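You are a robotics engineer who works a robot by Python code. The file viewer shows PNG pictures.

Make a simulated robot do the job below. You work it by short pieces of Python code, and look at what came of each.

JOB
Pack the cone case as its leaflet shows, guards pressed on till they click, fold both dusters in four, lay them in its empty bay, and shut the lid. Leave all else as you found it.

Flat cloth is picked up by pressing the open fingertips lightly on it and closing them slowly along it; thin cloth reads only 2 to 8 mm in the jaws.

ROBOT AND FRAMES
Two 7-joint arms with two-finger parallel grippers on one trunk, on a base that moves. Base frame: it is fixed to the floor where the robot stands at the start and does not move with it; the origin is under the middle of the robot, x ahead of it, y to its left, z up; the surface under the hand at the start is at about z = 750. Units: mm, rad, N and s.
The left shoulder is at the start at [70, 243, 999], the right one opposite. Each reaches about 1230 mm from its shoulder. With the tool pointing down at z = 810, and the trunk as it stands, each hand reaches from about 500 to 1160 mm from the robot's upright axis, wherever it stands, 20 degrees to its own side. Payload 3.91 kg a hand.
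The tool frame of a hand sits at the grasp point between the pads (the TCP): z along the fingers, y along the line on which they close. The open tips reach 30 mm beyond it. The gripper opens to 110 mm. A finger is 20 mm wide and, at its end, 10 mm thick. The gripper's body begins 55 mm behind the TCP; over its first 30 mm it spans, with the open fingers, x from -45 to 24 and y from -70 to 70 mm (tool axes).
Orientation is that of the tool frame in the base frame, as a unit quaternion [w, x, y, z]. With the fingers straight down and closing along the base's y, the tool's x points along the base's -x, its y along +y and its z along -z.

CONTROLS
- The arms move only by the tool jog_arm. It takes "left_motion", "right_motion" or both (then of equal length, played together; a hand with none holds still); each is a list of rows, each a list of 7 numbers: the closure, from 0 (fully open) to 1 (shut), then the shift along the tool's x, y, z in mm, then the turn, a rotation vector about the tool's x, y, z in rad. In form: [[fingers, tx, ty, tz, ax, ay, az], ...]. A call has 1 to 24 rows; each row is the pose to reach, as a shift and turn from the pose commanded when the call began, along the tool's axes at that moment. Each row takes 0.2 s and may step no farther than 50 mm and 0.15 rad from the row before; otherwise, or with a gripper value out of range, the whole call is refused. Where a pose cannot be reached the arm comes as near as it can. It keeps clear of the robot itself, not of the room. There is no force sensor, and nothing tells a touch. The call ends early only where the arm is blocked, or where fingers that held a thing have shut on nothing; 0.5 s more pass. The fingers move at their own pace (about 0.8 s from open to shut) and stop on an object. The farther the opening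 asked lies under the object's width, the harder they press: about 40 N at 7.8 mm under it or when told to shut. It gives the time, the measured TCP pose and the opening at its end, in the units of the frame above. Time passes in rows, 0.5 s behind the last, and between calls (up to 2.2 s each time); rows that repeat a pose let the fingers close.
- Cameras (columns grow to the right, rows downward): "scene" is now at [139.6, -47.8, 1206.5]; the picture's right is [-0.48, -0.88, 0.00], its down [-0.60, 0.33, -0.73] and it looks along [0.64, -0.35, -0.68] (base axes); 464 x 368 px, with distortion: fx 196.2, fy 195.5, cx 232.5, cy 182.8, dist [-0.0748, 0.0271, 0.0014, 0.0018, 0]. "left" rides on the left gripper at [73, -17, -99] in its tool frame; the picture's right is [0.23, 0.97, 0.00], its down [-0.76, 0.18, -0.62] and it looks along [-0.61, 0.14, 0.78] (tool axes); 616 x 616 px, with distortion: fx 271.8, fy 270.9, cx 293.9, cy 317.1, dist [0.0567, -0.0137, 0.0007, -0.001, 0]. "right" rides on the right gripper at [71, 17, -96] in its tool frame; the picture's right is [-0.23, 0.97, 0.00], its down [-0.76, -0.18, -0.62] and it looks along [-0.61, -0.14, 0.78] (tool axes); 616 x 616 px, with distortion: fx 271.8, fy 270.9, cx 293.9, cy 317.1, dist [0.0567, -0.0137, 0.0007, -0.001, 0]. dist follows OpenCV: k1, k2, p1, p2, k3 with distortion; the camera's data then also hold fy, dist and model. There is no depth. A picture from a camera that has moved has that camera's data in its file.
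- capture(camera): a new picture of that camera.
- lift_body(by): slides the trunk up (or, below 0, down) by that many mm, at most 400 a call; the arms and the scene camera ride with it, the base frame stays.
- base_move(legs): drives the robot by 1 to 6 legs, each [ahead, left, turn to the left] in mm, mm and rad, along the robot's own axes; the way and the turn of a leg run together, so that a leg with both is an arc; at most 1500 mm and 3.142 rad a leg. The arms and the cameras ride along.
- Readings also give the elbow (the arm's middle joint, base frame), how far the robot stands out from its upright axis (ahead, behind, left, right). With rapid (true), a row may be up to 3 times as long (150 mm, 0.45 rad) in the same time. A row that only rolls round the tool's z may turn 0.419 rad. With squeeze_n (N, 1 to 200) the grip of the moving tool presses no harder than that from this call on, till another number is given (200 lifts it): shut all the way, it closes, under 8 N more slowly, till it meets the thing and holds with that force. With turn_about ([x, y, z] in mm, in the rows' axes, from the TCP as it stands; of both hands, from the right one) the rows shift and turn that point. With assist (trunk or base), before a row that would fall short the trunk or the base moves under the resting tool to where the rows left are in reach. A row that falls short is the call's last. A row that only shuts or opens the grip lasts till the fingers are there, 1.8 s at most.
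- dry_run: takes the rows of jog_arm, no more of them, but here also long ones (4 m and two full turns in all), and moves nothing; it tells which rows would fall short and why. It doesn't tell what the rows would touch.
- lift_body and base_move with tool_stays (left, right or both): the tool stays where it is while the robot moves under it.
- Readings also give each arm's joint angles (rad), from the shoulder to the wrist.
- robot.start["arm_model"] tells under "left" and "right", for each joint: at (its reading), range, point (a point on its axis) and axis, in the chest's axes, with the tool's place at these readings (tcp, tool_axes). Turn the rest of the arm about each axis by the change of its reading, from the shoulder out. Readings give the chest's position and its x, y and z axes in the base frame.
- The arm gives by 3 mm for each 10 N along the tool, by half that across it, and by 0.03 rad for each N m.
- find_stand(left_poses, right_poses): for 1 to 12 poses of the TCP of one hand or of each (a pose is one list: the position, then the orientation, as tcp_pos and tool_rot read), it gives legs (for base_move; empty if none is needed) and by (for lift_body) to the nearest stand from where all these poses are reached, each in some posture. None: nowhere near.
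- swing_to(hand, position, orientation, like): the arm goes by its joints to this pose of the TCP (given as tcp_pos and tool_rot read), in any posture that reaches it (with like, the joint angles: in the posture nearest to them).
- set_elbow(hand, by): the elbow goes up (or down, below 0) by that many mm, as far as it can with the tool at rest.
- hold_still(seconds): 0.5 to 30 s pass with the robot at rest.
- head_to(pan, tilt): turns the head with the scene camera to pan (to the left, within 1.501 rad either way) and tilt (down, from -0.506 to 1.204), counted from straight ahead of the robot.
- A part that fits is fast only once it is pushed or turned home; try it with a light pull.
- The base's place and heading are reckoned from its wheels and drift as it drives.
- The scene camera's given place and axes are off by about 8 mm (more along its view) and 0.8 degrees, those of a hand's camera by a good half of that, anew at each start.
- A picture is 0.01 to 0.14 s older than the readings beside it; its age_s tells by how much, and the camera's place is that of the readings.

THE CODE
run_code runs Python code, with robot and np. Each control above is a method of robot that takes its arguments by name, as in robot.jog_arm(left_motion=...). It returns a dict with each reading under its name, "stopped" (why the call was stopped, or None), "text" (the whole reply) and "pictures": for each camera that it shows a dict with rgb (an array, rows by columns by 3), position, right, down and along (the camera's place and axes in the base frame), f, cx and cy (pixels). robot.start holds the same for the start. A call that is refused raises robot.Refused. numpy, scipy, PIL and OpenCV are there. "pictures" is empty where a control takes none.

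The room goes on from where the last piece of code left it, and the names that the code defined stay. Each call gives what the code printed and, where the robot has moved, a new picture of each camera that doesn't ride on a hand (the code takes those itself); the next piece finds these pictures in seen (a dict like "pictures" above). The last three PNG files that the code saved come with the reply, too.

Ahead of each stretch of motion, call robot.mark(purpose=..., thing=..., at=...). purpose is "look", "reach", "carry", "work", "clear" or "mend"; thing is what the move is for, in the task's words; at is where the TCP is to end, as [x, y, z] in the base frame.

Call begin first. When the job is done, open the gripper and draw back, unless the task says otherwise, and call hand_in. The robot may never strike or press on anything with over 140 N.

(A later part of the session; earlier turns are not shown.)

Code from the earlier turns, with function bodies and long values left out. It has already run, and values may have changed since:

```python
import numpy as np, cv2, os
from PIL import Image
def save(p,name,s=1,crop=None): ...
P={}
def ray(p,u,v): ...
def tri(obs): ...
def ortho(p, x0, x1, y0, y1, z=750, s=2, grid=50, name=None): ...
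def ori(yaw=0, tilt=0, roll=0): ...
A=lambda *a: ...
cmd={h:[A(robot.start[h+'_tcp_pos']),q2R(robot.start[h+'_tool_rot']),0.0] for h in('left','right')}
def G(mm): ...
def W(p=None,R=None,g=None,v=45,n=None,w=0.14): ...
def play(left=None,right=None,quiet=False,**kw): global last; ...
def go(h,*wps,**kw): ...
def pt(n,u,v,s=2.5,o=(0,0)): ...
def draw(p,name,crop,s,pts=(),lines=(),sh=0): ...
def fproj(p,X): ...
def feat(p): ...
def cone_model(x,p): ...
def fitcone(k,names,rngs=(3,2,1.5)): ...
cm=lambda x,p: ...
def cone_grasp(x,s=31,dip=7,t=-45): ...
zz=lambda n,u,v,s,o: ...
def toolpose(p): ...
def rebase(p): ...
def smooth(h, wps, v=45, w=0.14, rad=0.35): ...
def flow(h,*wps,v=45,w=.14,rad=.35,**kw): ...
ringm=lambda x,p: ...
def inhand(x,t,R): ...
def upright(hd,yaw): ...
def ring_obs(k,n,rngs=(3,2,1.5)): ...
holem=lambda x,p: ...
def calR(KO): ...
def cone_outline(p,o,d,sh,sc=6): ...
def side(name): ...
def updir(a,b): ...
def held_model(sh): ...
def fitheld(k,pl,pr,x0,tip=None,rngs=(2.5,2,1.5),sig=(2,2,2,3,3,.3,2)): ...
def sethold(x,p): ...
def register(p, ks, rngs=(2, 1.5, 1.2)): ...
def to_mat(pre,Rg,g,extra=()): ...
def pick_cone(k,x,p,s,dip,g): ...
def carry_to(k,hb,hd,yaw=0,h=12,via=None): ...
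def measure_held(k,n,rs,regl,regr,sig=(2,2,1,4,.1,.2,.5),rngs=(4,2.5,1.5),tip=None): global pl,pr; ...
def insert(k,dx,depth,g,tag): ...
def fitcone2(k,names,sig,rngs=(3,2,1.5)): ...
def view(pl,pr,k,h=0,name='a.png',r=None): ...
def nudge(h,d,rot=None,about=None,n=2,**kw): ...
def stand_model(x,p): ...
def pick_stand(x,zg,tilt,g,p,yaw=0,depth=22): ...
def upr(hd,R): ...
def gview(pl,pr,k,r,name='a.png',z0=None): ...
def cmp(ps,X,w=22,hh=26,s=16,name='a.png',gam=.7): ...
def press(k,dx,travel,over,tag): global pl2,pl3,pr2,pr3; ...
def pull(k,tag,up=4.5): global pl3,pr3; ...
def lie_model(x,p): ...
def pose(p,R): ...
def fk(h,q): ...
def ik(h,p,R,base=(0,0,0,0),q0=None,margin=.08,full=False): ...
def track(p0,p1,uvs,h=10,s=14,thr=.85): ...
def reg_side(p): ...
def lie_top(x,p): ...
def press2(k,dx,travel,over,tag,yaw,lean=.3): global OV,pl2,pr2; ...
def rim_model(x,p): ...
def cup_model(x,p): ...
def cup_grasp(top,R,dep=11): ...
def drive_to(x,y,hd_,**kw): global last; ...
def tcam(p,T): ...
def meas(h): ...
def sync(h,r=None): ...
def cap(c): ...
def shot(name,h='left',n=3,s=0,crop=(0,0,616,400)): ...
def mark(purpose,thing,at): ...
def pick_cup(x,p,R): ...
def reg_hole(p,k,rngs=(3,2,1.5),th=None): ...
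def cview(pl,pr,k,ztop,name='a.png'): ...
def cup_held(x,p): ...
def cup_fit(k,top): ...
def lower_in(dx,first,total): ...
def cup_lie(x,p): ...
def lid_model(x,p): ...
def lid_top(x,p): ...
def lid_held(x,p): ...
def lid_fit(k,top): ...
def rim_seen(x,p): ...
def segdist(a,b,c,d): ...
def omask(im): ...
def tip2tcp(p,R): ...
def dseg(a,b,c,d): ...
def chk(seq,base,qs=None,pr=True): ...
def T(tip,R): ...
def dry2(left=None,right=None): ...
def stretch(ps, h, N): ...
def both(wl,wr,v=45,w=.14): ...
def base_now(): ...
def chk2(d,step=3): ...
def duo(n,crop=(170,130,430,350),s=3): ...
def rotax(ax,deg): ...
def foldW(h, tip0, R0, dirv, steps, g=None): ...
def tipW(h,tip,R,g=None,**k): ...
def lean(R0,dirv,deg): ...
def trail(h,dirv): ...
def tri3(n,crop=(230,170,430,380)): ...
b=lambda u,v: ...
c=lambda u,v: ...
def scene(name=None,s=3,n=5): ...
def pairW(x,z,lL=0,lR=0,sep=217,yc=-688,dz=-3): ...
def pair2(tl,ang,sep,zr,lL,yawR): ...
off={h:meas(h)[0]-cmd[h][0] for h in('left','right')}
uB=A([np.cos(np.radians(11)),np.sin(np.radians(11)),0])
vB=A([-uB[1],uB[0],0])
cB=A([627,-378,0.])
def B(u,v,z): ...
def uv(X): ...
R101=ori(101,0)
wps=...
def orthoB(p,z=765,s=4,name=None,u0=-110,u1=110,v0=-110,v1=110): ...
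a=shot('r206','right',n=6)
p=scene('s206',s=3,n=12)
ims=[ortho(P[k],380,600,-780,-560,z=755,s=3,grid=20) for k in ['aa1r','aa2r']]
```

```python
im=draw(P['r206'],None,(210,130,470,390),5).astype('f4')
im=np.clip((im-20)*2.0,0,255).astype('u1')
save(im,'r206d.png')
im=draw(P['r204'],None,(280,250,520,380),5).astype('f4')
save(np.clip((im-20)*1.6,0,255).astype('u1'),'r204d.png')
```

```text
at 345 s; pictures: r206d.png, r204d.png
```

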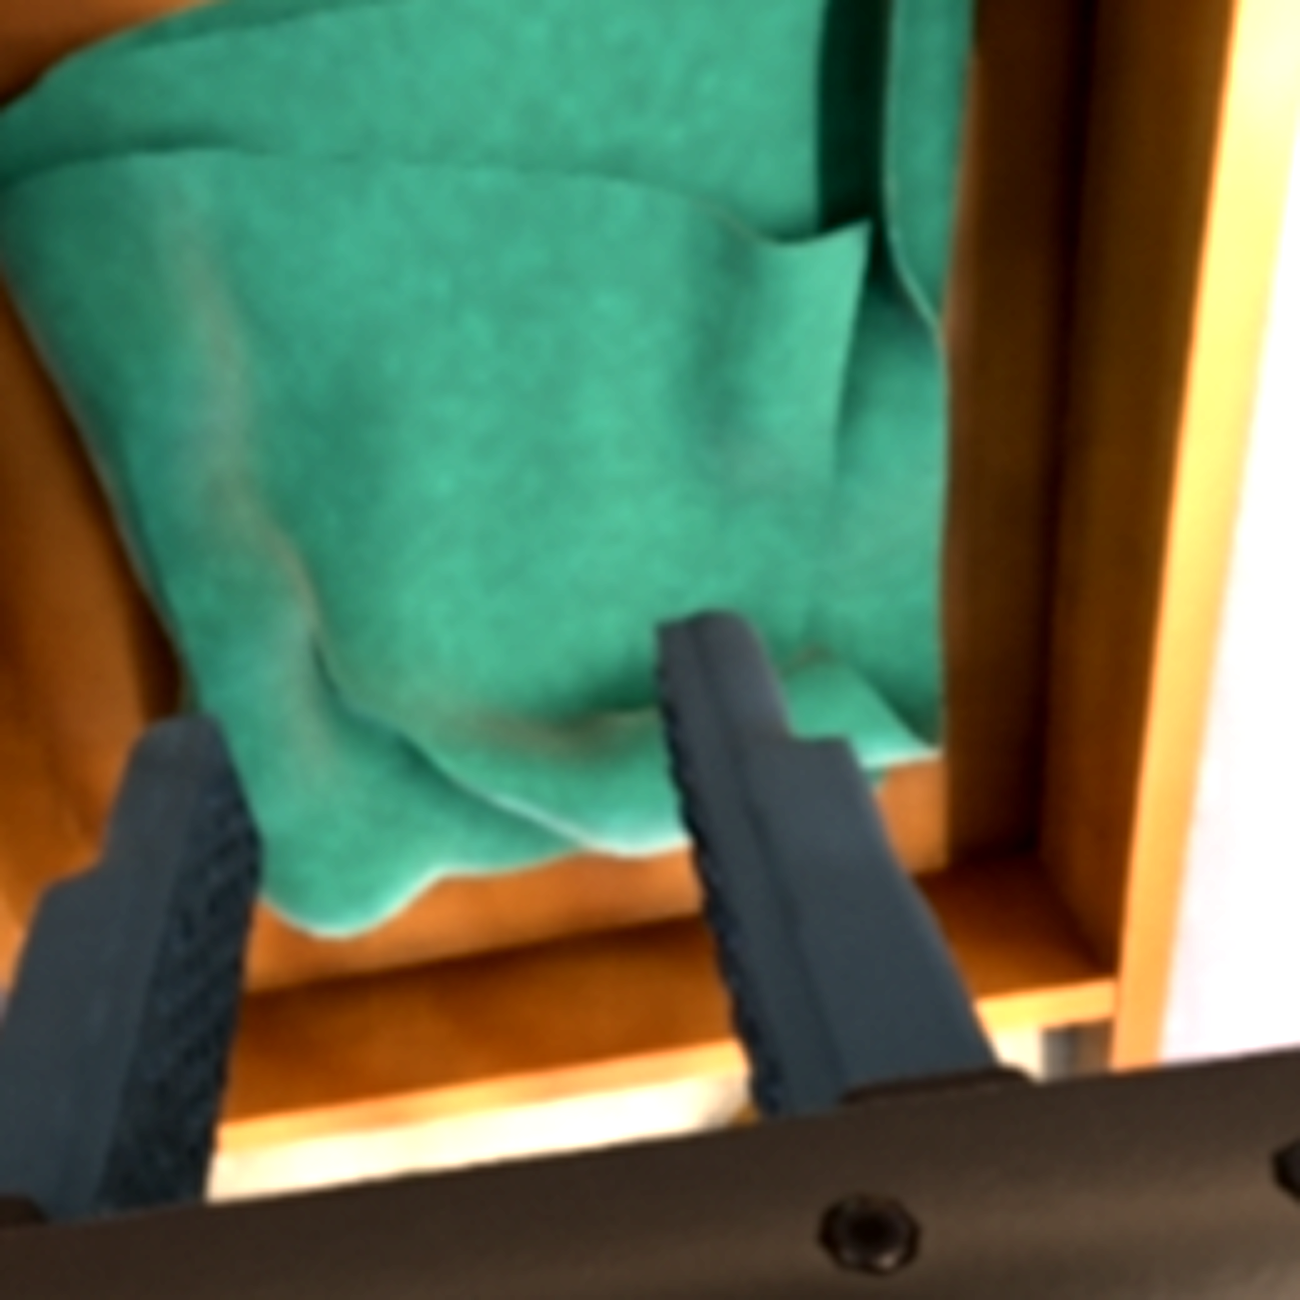

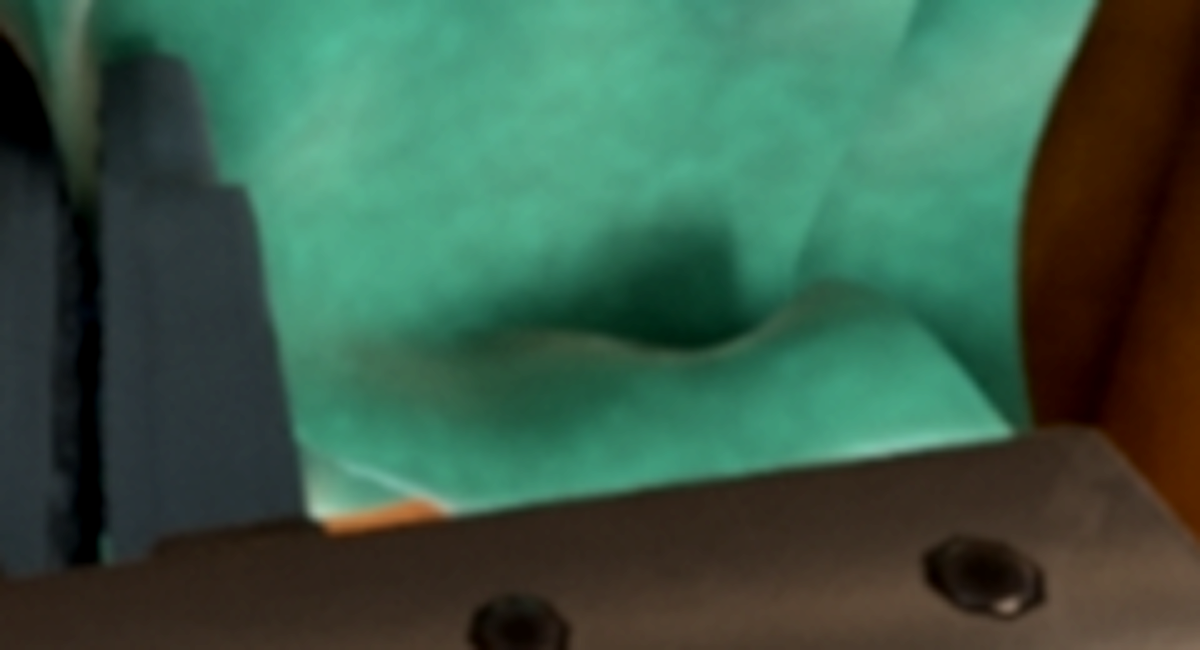

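```python
im=draw(P['r206'],None,(170,70,470,350),4).astype('f4')
save(np.clip((im-20)*1.7,0,255).astype('u1'),'r206d.png')
im=draw(P['r204'],None,(260,40,560,320),4).astype('f4')
save(np.clip((im-20)*1.5,0,255).astype('u1'),'r204d.png')
```

```text
at 345 s; pictures: r206d.png, r204d.png
```

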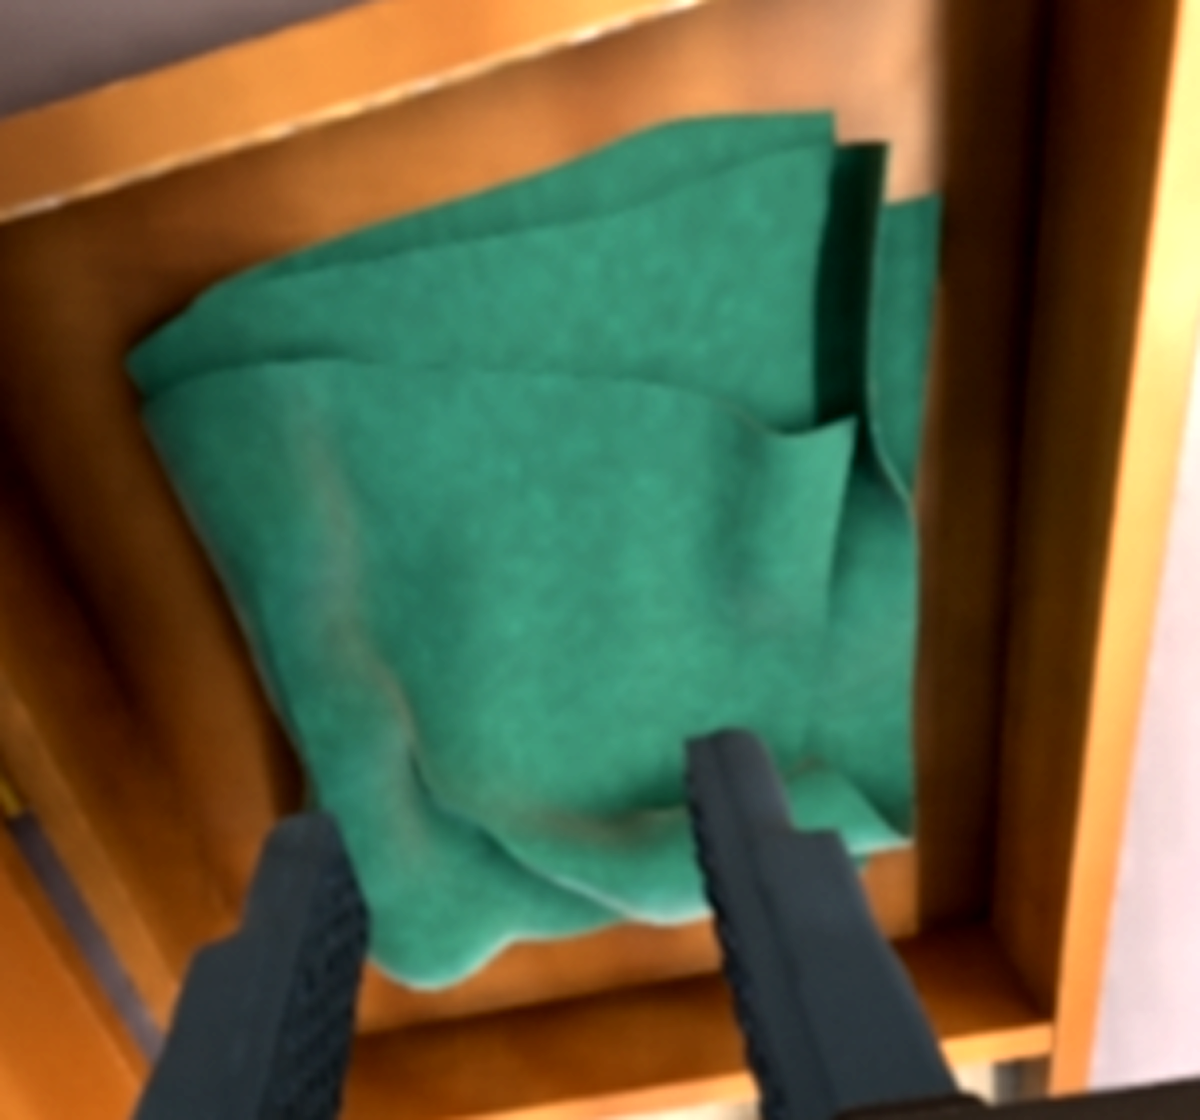

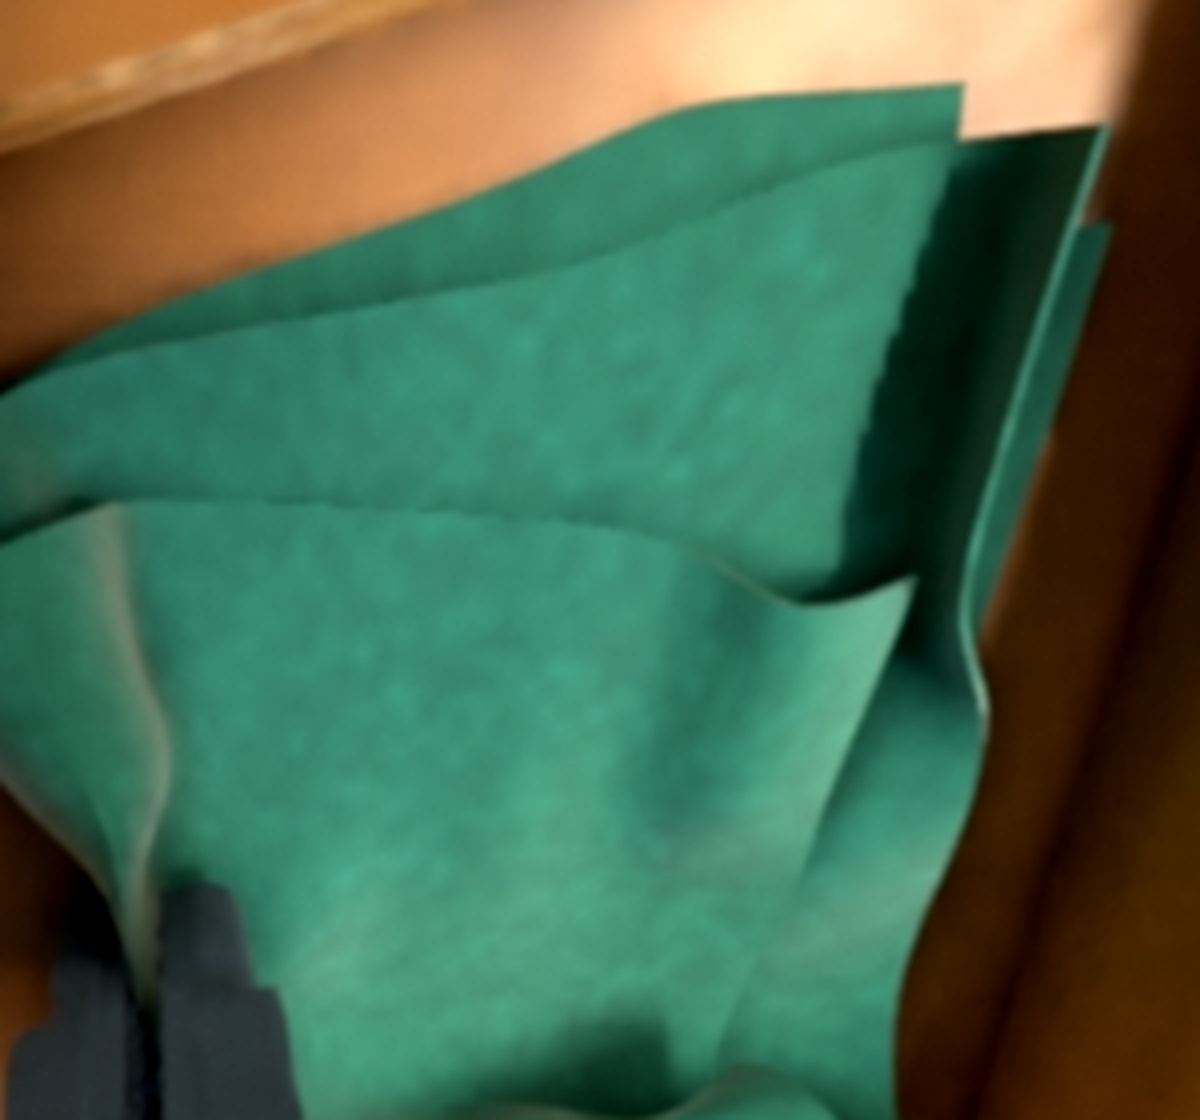

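```python
for nm,(a6,a4) in dict(L1=((857,414),(916,577)),L2=((888,143),(1108,125)),L3=((833,112),(963,83)),L4=((940,196),(1112,224)),bump=((825,770),(745,1068)),dip=((795,435),(810,604))).items():
    X,e=tri([pt('r206',*a6,4,(170,70)),pt('r204',*a4,4,(260,40))]);print(nm,uv(X),e)
for nm,(a6,s6) in dict(fold=((425,988),(183,300)),bump=((825,770),(385,492)),bulge=((660,920),(235,440))).items():
    X,e=tri([pt('r206',*a6,4,(170,70)),pt('s206',*s6,16,(165,145))]);print(nm,uv(X),e)
```

```text
L1 [-58.4 -31.5 766.8] [0.1, 0.1]
L2 [-61.1 -69.6 776.1] [0.3, 0.3]
L3 [-56.7 -74.2 760.3] [0.5, 0.5]
L4 [-73.3 -59.4 760.9] [0.5, 0.5]
bump [-50.4  41.5 763.2] [1.0, 1.0]
dip [-47.9 -30.5 765.3] [0.3, 0.3]
fold [ 43.9  55.9 794.3] [1.6, 1.6]
bump [-46.8  27.2 785.5] [0.6, 0.6]
bulge [ -9.4  57.  785.3] [0.3, 0.3]
at 345 s; pictures: none, as the robot has not moved
```

```python
RS=lean(R101,-uB,10)
print(RS, uB@RS[:,1])
def fing(pt_,R,gap,sgn):
    # centre of tips such that the finger on side sgn*y has its end centre at pt_
    return A(pt_)-sgn*(gap/2+5)*R[:,1]
sg=1 if RS[:,1]@(-uB)>0 else -1
c0=fing(B(-34,0,761.5),RS,48,sg);print(uv(c0),uv(c0-sg*29*RS[:,1]))
mark('work','green duster',B(-5,-28,795))
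ok=flow('right',tipW('right',c0+A([0,0,32]),RS,G(48)),tipW('right',c0,RS,G(48)),v=25)
a=shot('r207','right',s=2)
print(uv(meas('right')[0]+30*meas('right')[1][:,2]+sg*29*RS[:,1]))
```

```text
[[ 0.2 -1.   0.2]
 [-1.  -0.2  0. ]
 [-0.  -0.2 -1. ]] -0.9848077530122081
[ -5.4  -0.  766.5] [ 23.1   0.  771.6]
right tcp [ 615.9 -380.4  797.2] err [0.8 0.4 0.9] rot err(deg) [-0.1  0.2  0.1] gap 48.1 t 346.8
[-34.8  -0.3 762.6]
at 347 s; pictures: scene, r207.png
```

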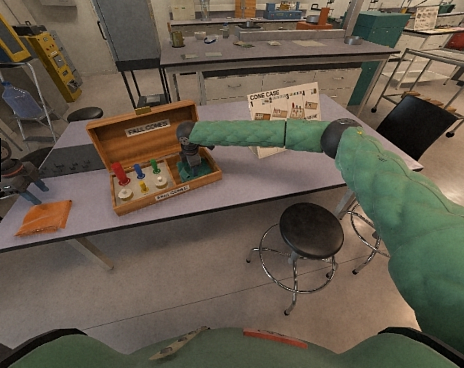

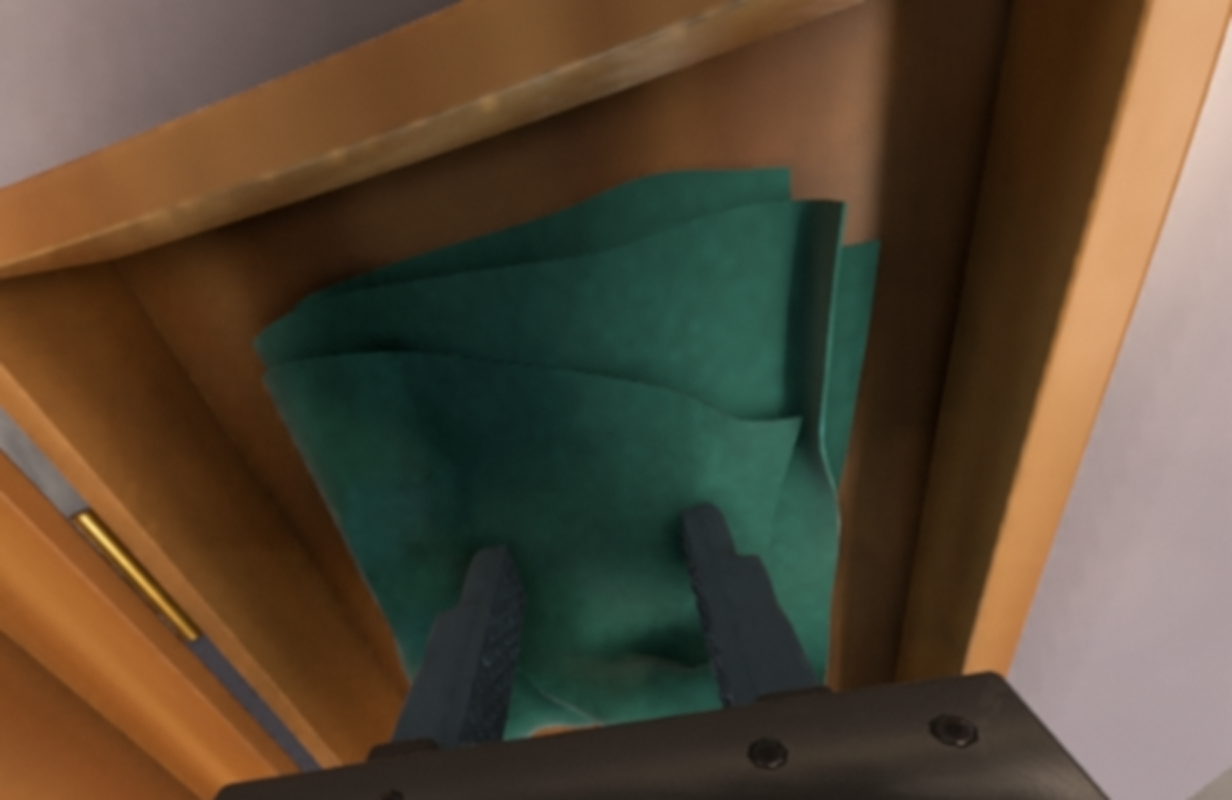

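```python
c1=fing(B(-32,-13,762.8),RS,48,sg)
ok=go('right',tipW('right',c1,RS,G(48),n=3))
a=shot('r208','right')
print(uv(meas('right')[0]+30*meas('right')[1][:,2]+sg*29*RS[:,1]))
save(np.clip((np.hstack([orthoB(P[k],z=763,s=3.2) for k in('r207','r208')]).astype('f4')-10)*1.7,0,255).astype('u1'),'cmp.png')
```

```text
right tcp [ 620.4 -392.4  797.2] err [ 0.9  0.8 -0.4] rot err(deg) [ 0.1  0.2 -0.1] gap 48.3 t 347.7
[-32.7 -12.8 762.6]
at 348 s; pictures: scene, cmp.png
```

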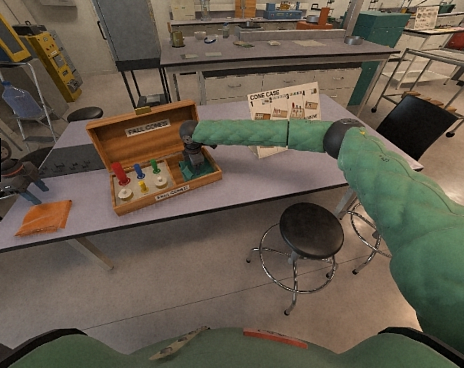

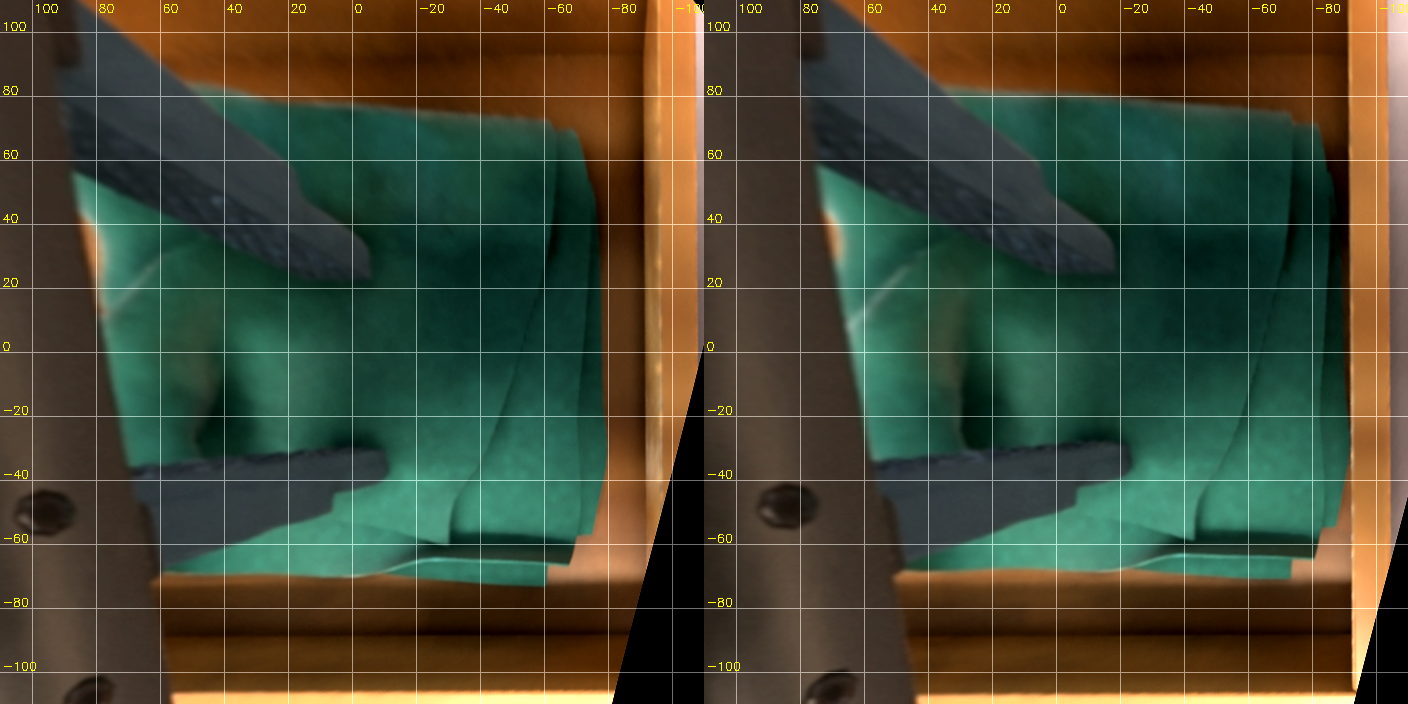

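```python
tab=A([755,-245,1003.])
L=[]
for k,p in P.items():
    try:
        c=(tab-p['position']);z=c@p['along']
        if z<=0: continue
        u=c@p['right']/z*p['f']+p['cx'];v=c@p['down']/z*p['f']+p['cy']
        H,Wd=p['rgb'].shape[:2]
        if 5<u<Wd-5 and 5<v<(H-5 if H<400 else 400): L.append((round(p['f']/z,2),k,int(u),int(v),np.round(p['position']).tolist()))
    except Exception as e: pass
L.sort(reverse=True)
for l in L[:25]: print(l)
```

```text
(np.float64(1.25), 'j3l', 53, 366, [491.0, -145.0, 926.0])
(np.float64(1.0), 'z6r', 152, 244, [577.0, -502.0, 1022.0])
(np.float64(0.89), 'y5r', 201, 386, [586.0, -495.0, 862.0])
(np.float64(0.89), 'y4r', 201, 386, [586.0, -495.0, 862.0])
(np.float64(0.89), 'y3r', 201, 386, [586.0, -495.0, 862.0])
(np.float64(0.89), 'y2r', 203, 388, [587.0, -495.0, 862.0])
(np.float64(0.89), 'r5', 201, 386, [586.0, -496.0, 862.0])
(np.float64(0.89), 'r4', 201, 386, [586.0, -495.0, 862.0])
(np.float64(0.89), 'r3', 201, 386, [586.0, -495.0, 862.0])
(np.float64(0.89), 'r2', 201, 386, [586.0, -495.0, 862.0])
(np.float64(0.89), 'n0r', 201, 387, [584.0, -494.0, 862.0])
(np.float64(0.89), 'i3pr', 201, 386, [586.0, -495.0, 862.0])
(np.float64(0.89), 'i2r', 201, 386, [586.0, -495.0, 862.0])
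(np.float64(0.89), 'h5r', 201, 386, [586.0, -495.0, 862.0])
(np.float64(0.89), 'h4r', 201, 386, [586.0, -495.0, 862.0])
(np.float64(0.89), 'h3r', 201, 386, [586.0, -495.0, 862.0])
(np.float64(0.89), 'h2r', 201, 386, [586.0, -495.0, 862.0])
(np.float64(0.89), 'g5r', 202, 386, [586.0, -496.0, 861.0])
(np.float64(0.89), 'g4r', 202, 386, [586.0, -496.0, 861.0])
(np.float64(0.89), 'g2r', 200, 386, [586.0, -495.0, 862.0])
(np.float64(0.89), 'c5r', 201, 386, [586.0, -495.0, 861.0])
(np.float64(0.89), 'c4r', 202, 386, [586.0, -496.0, 861.0])
(np.float64(0.89), 'c3r', 201, 386, [586.0, -495.0, 861.0])
(np.float64(0.89), 'c2r', 201, 387, [587.0, -495.0, 862.0])
(np.float64(0.88), 'i4ur', 201, 386, [586.0, -495.0, 862.0])
at 348 s; pictures: none, as the robot has not moved
```

```python
seenp=[];sel=[]
for l in L:
    if all(np.linalg.norm(A(l[4])-A(q))>30 for q in seenp): seenp.append(l[4]);sel.append(l)
for l in sel[:12]: print(l)
tiles=[]
for l in sel[:6]:
    p=P[l[1]];u,v=fproj(p,tab)[0];u=int(np.clip(u,60,p['rgb'].shape[1]-60));v=int(np.clip(v,50,p['rgb'].shape[0]-50))
    im=np.ascontiguousarray(draw(p,None,(u-60,v-50,u+60,v+50),4));cv2.putText(im,f"{l[1]} {u-60},{v-50}",(4,16),0,.6,(255,255,0),1);tiles.append(im)
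while len(tiles)<6: tiles.append(tiles[0]*0)
save(np.vstack([np.hstack(tiles[:3]),np.hstack(tiles[3:])]),'tab.png')
```

```text
(np.float64(1.25), 'j3l', 53, 366, [491.0, -145.0, 926.0])
(np.float64(1.0), 'z6r', 152, 244, [577.0, -502.0, 1022.0])
(np.float64(0.89), 'y5r', 201, 386, [586.0, -495.0, 862.0])
(np.float64(0.85), 'n0', 161, 391, [411.0, -218.0, 881.0])
(np.float64(0.51), 'r1', 303, 307, [486.0, -700.0, 981.0])
(np.float64(0.51), 'q9r', 498, 351, [460.0, -776.0, 1270.0])
(np.float64(0.33), 'scene0', 192, 89, [140.0, -48.0, 1206.0])
(np.float64(0.26), 't7s', 142, 110, [-37.0, -381.0, 1366.0])
(np.float64(0.24), 's1', 318, 101, [14.0, 253.0, 1362.0])
at 348 s; pictures: tab.png
```

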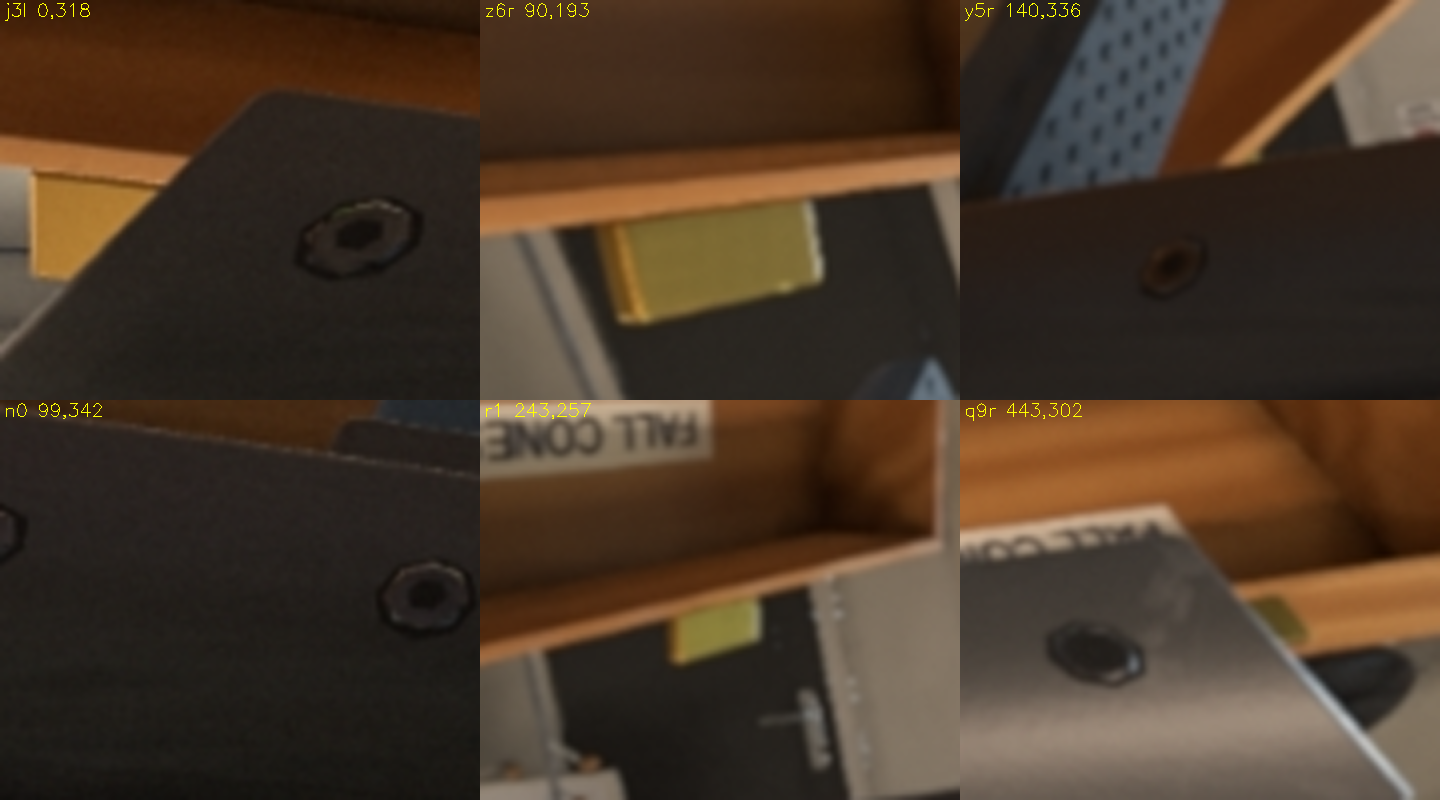

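```python
def ptt(name,u,v,ox,oy,o): return pt(name,u-ox,v-oy,4,o)
# outer-front corners (robot side face), right = -y end, left = +y end
Rr=[ptt('z6r',643,321,480,0,(90,193)),ptt('r1',682,663,480,400,(243,257))]
Ll=[ptt('z6r',823,278,480,0,(90,193)),ptt('r1',761,638,480,400,(243,257))]
print('right tip',tri(Rr));print('left tip',tri(Ll))
print('right tip+j3l',tri(Rr+[ptt('j3l',32,276,0,0,(0,318))]))
for nm,q in dict(rb=ptt('z6r',620,322,480,0,(90,193)),rroot=ptt('z6r',622,224,480,0,(90,193)),lroot=ptt('z6r',810,201,480,0,(90,193))).items(): print(nm,q[0]['position'],ray(*q))
p=scene('s208',s=3,n=10)
save(draw(p,None,(80,90,210,140),10),'s208c.png')
save(draw(P['scene0'],None,(120,60,270,130),8),'s0c.png')
```

```text
right tip (array([ 770. , -266.6, 1025.8]), [0.2, 0.2])
left tip (array([ 754.2, -214.6, 1024.7]), [0.4, 0.4])
right tip+j3l (array([ 768. , -269.8, 1024.7]), [1.1, 0.9, 1.9])
rb [ 576.8 -502.4 1022.1] [0.6 0.8 0. ]
rroot [ 576.8 -502.4 1022.1] [ 0.6  0.8 -0.1]
lroot [ 576.8 -502.4 1022.1] [ 0.5  0.9 -0.1]
at 348 s; pictures: s208.png, s208c.png, s0c.png
```

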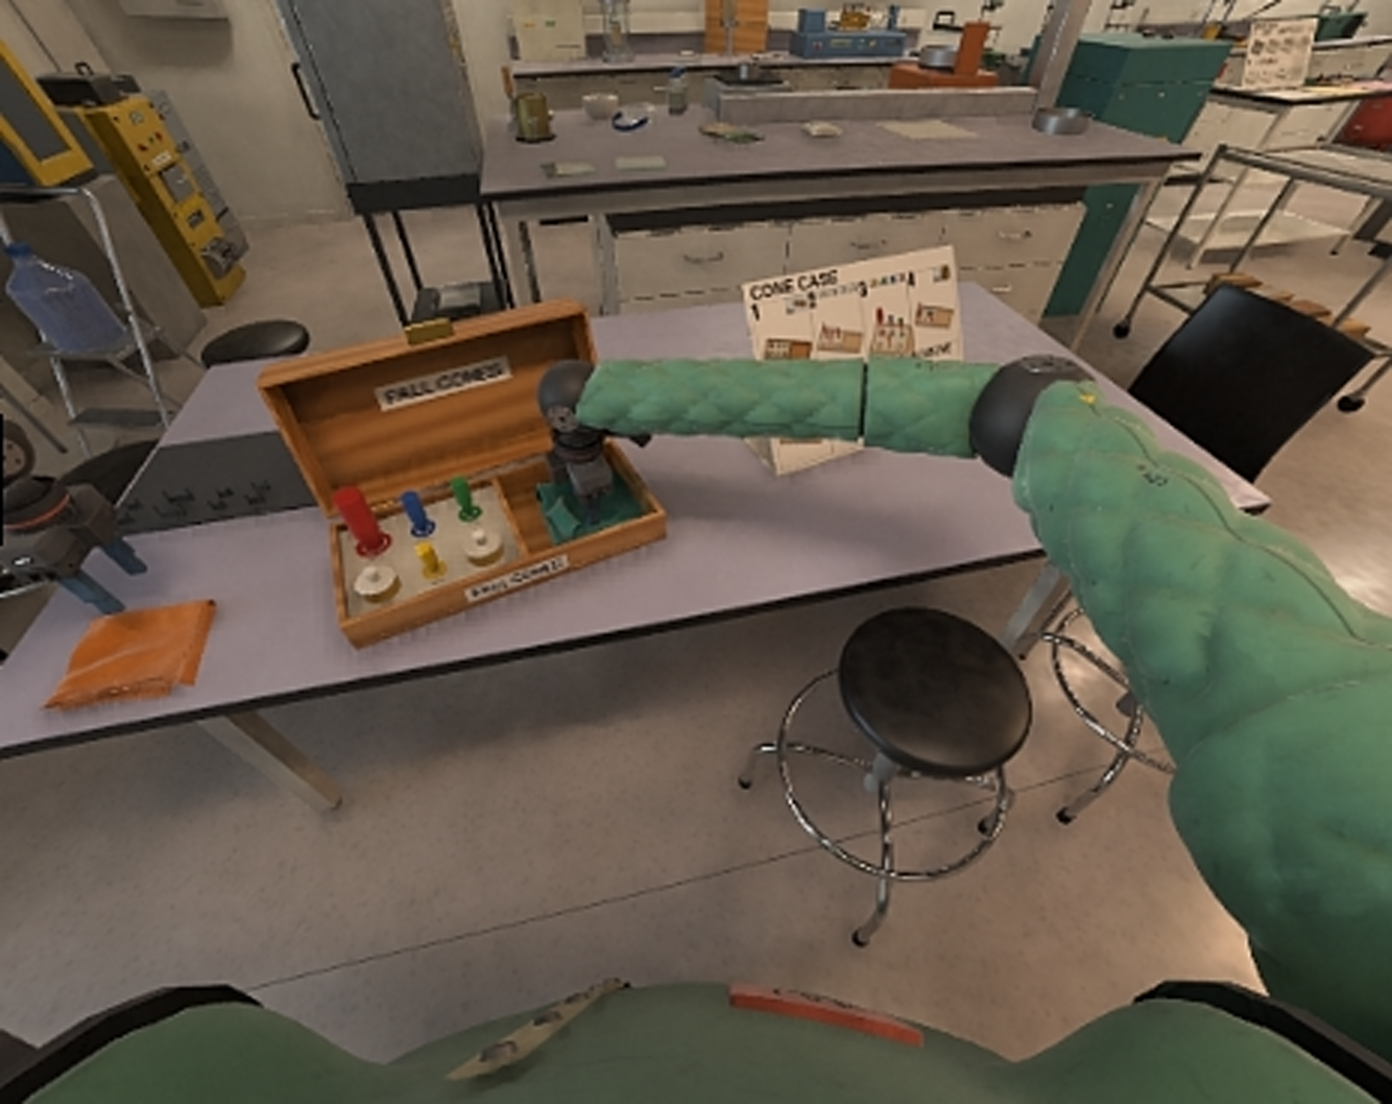

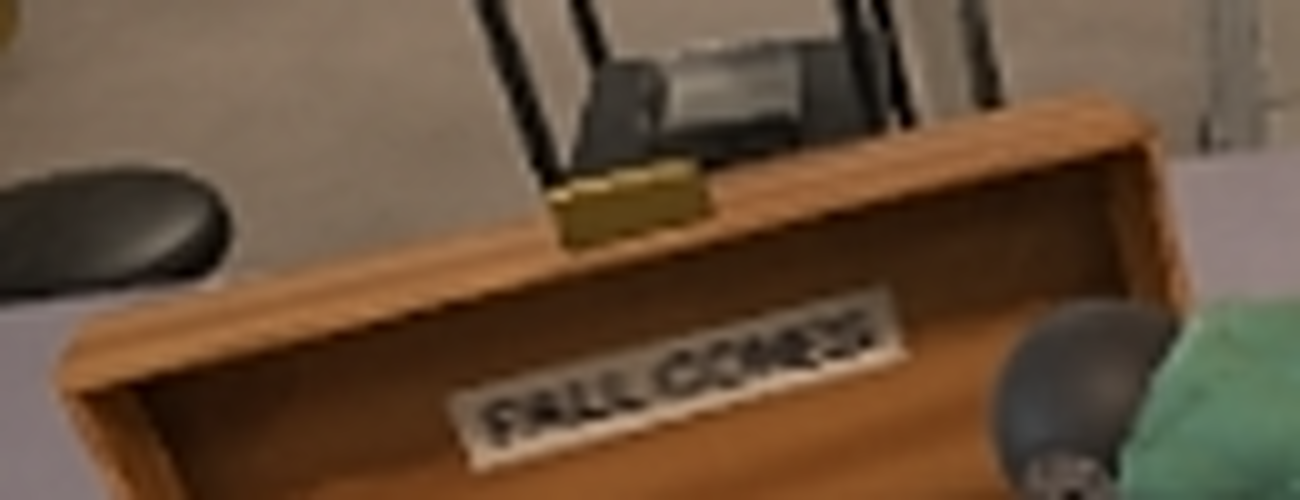

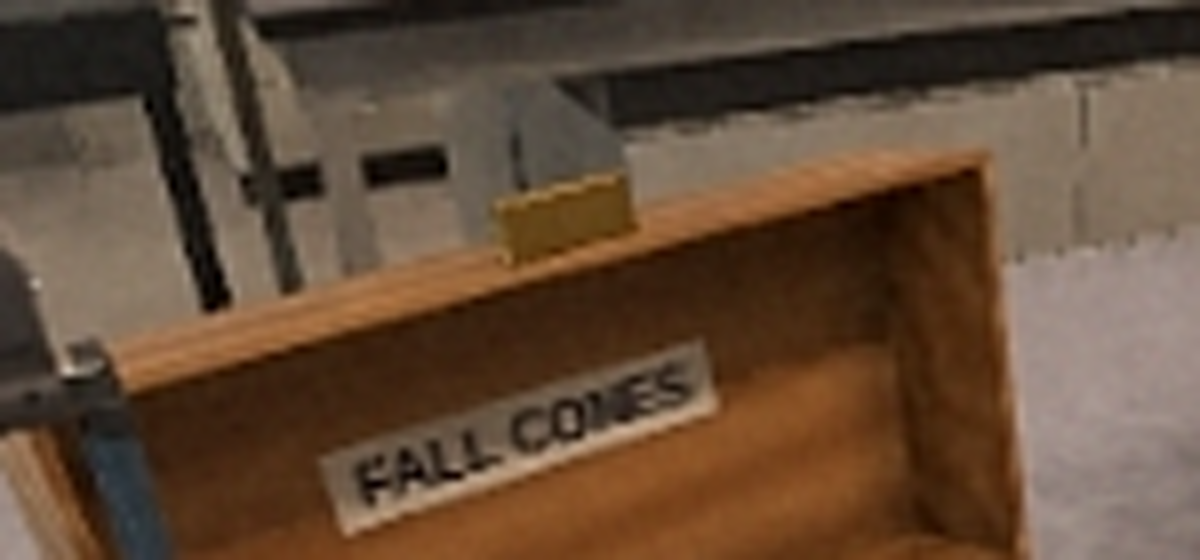

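```python
a=shot('l209','left',n=5)
ortho(a,440,640,100,320,z=755,s=4.5,grid=20,name='o209.png')
save(draw(a,None,(90,220,320,350),5),'l209c.png')
print(meas('left')[0],cmd['left'][0])
```

```text
[588.6 207.  843.4] [588.4 206.4 844.9]
at 348 s; pictures: o209.png, l209c.png
```

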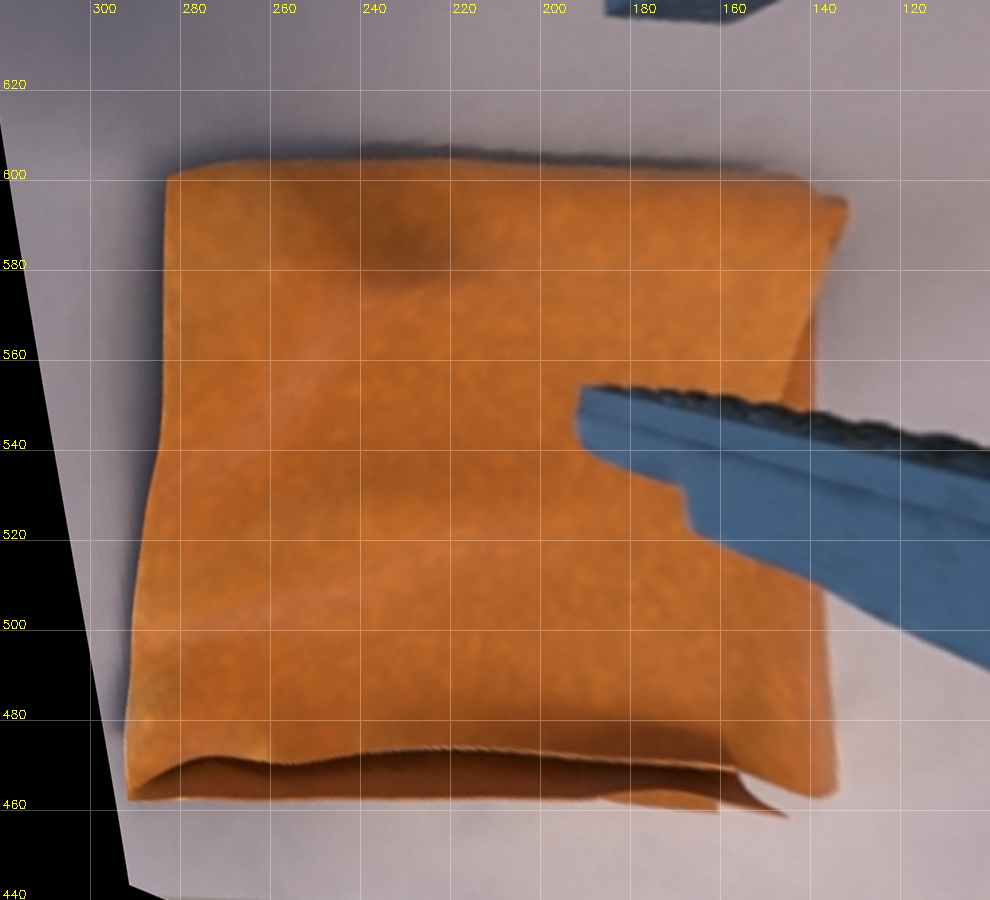

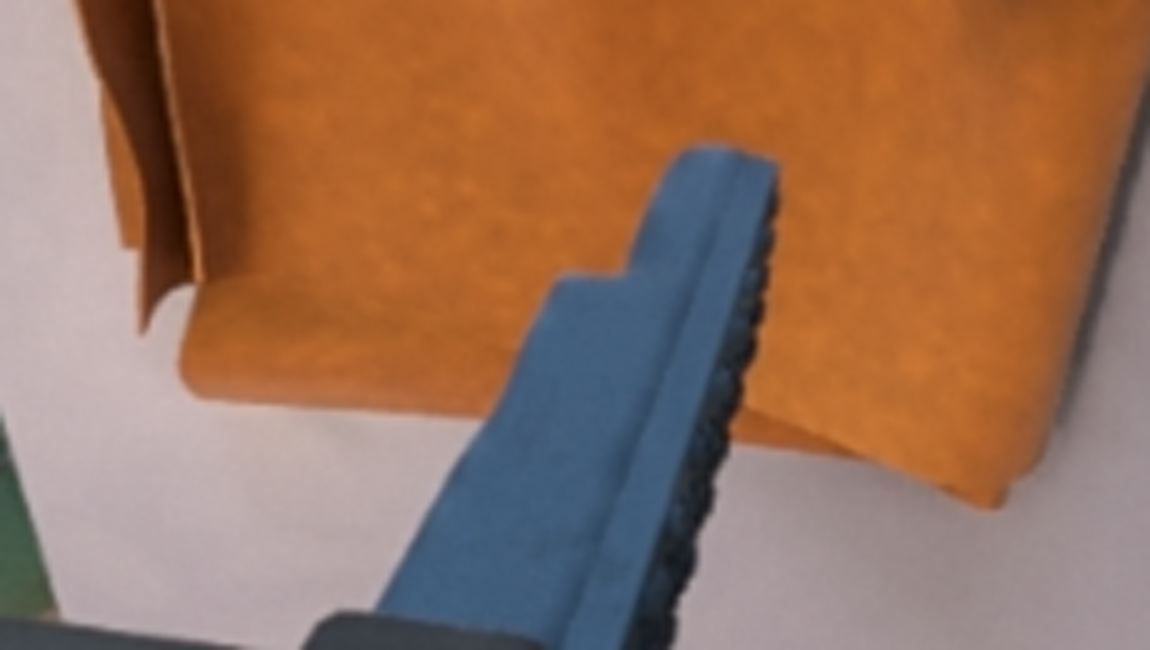

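```python
RP=ori(101,0)
mark('clear','green duster',B(-100,-225,960))
wr=[tipW('right',c1+A([0,0,75])-8*uB,lean(R101,-uB,7),G(60)),tipW('right',B(-100,-225,930),RP,G(80))]
d=dict(right=smooth('right',wr,v=48,w=.14));chk2(d);dry2(**d)
ok=play(**d)
no=A([np.cos(np.radians(-2)),np.sin(np.radians(-2)),0])   # outward normal of the spine
RO=ori(-92,0);ROp=lean(RO,no,3.5)
tO=A([604.,213,0])+no*(3-22)
mark('reach','orange duster',tO+A([0,0,779]))
ok=go('left',tipW('left',tO+A([0,0,778]),ROp,G(44),n=2),tipW('left',tO+A([0,0,764]),ROp,G(44),n=2))
a=shot('l210','left',s=2)
ortho(a,500,660,130,300,z=755,s=5,grid=20,name='o210.png')
b=shot('r210','right',s=2)
```

```text
2 | r e0 j4 1.59 j5 1.39 j6 -1.45 j7 -0.73 elb [298, -849, 1107] obs 189
5 | r e0 j4 1.67 j5 1.49 j6 -1.53 j7 -0.84 elb [246, -933, 1134] obs 225
7 | r e0 j4 1.69 j5 1.54 j6 -1.58 j7 -0.91 elb [214, -970, 1148] obs 214
8 every row is in reach
right tcp [ 571.  -618.2  960.1] err [ 0.7  0.5 -0.1] rot err(deg) [-0.3 -0.2 -0. ] gap 80.8 t 350.2
left tcp [586.7 213.4 793.5] err [-0.1  0.5 -1.8] rot err(deg) [-0.1  0.1  0.1] gap 44.2 t 351.6
at 352 s; pictures: scene, l210.png, o210.png, r210.png
```

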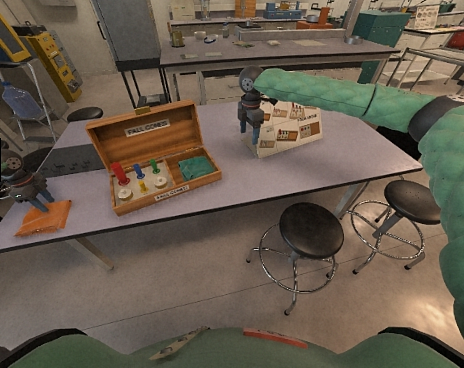

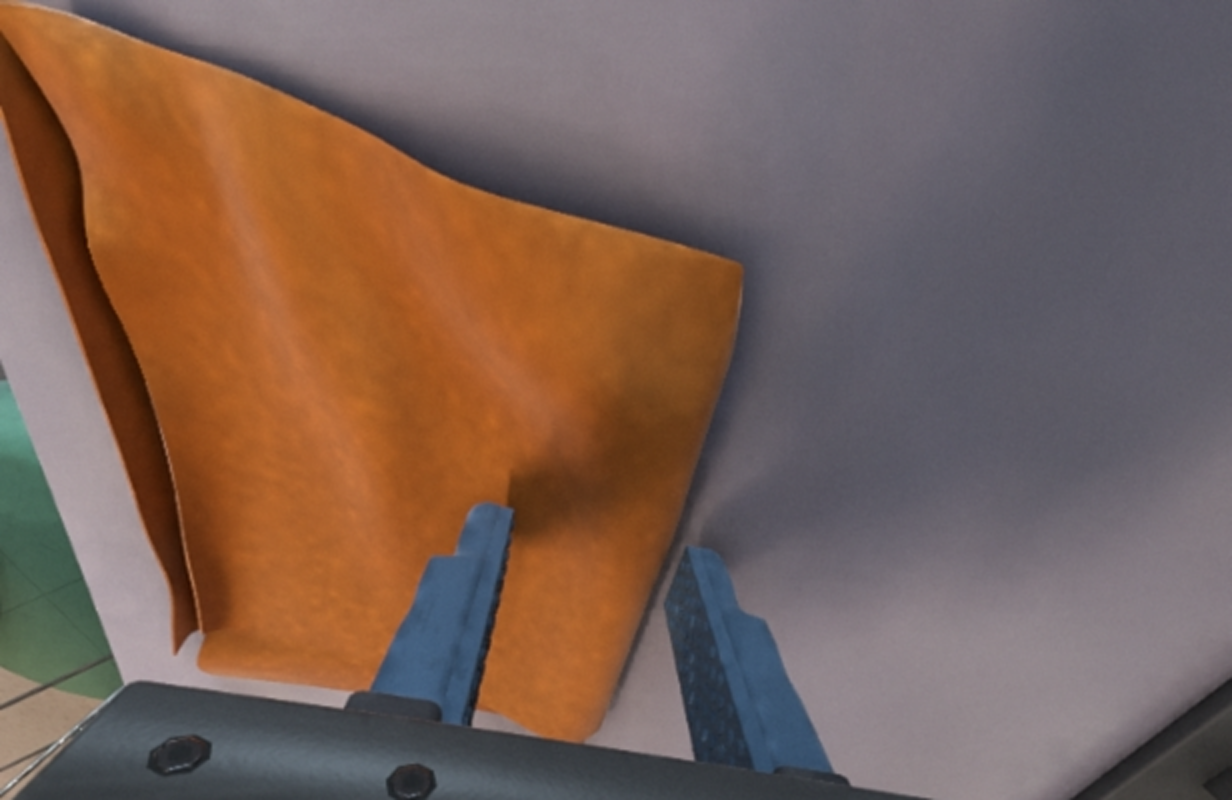

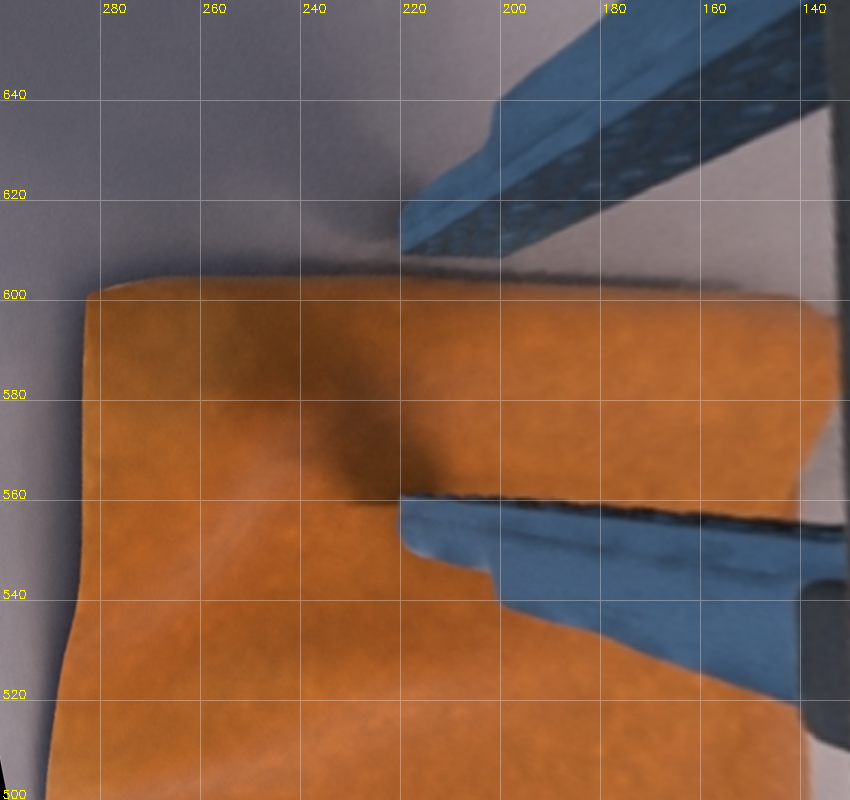

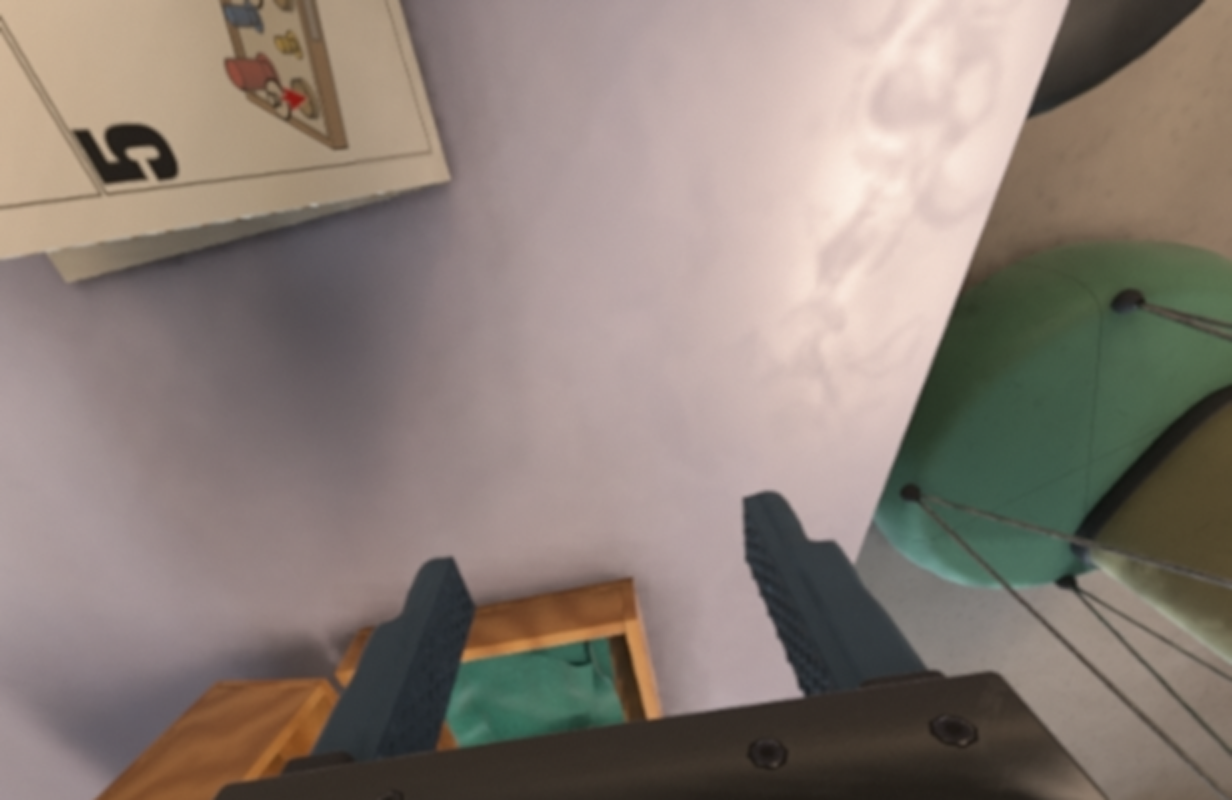

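```python
off['left']=meas('left')[0]-cmd['left'][0]
ok=go('left',tipW('left',tO+A([0,0,749.5]),ROp,G(44),n=2),tipW('left',tO-12*no+A([0,0,749.5]),ROp,1.0,n=7),W(n=1))
a=shot('l211','left',s=2)
```

```text
left tcp [575.6 214.2 782.1] err [0.6 0.6 0.8] rot err(deg) [-0.1 -0.2 -0. ] gap 7.0 t 353.6
at 354 s; pictures: scene, l211.png
```

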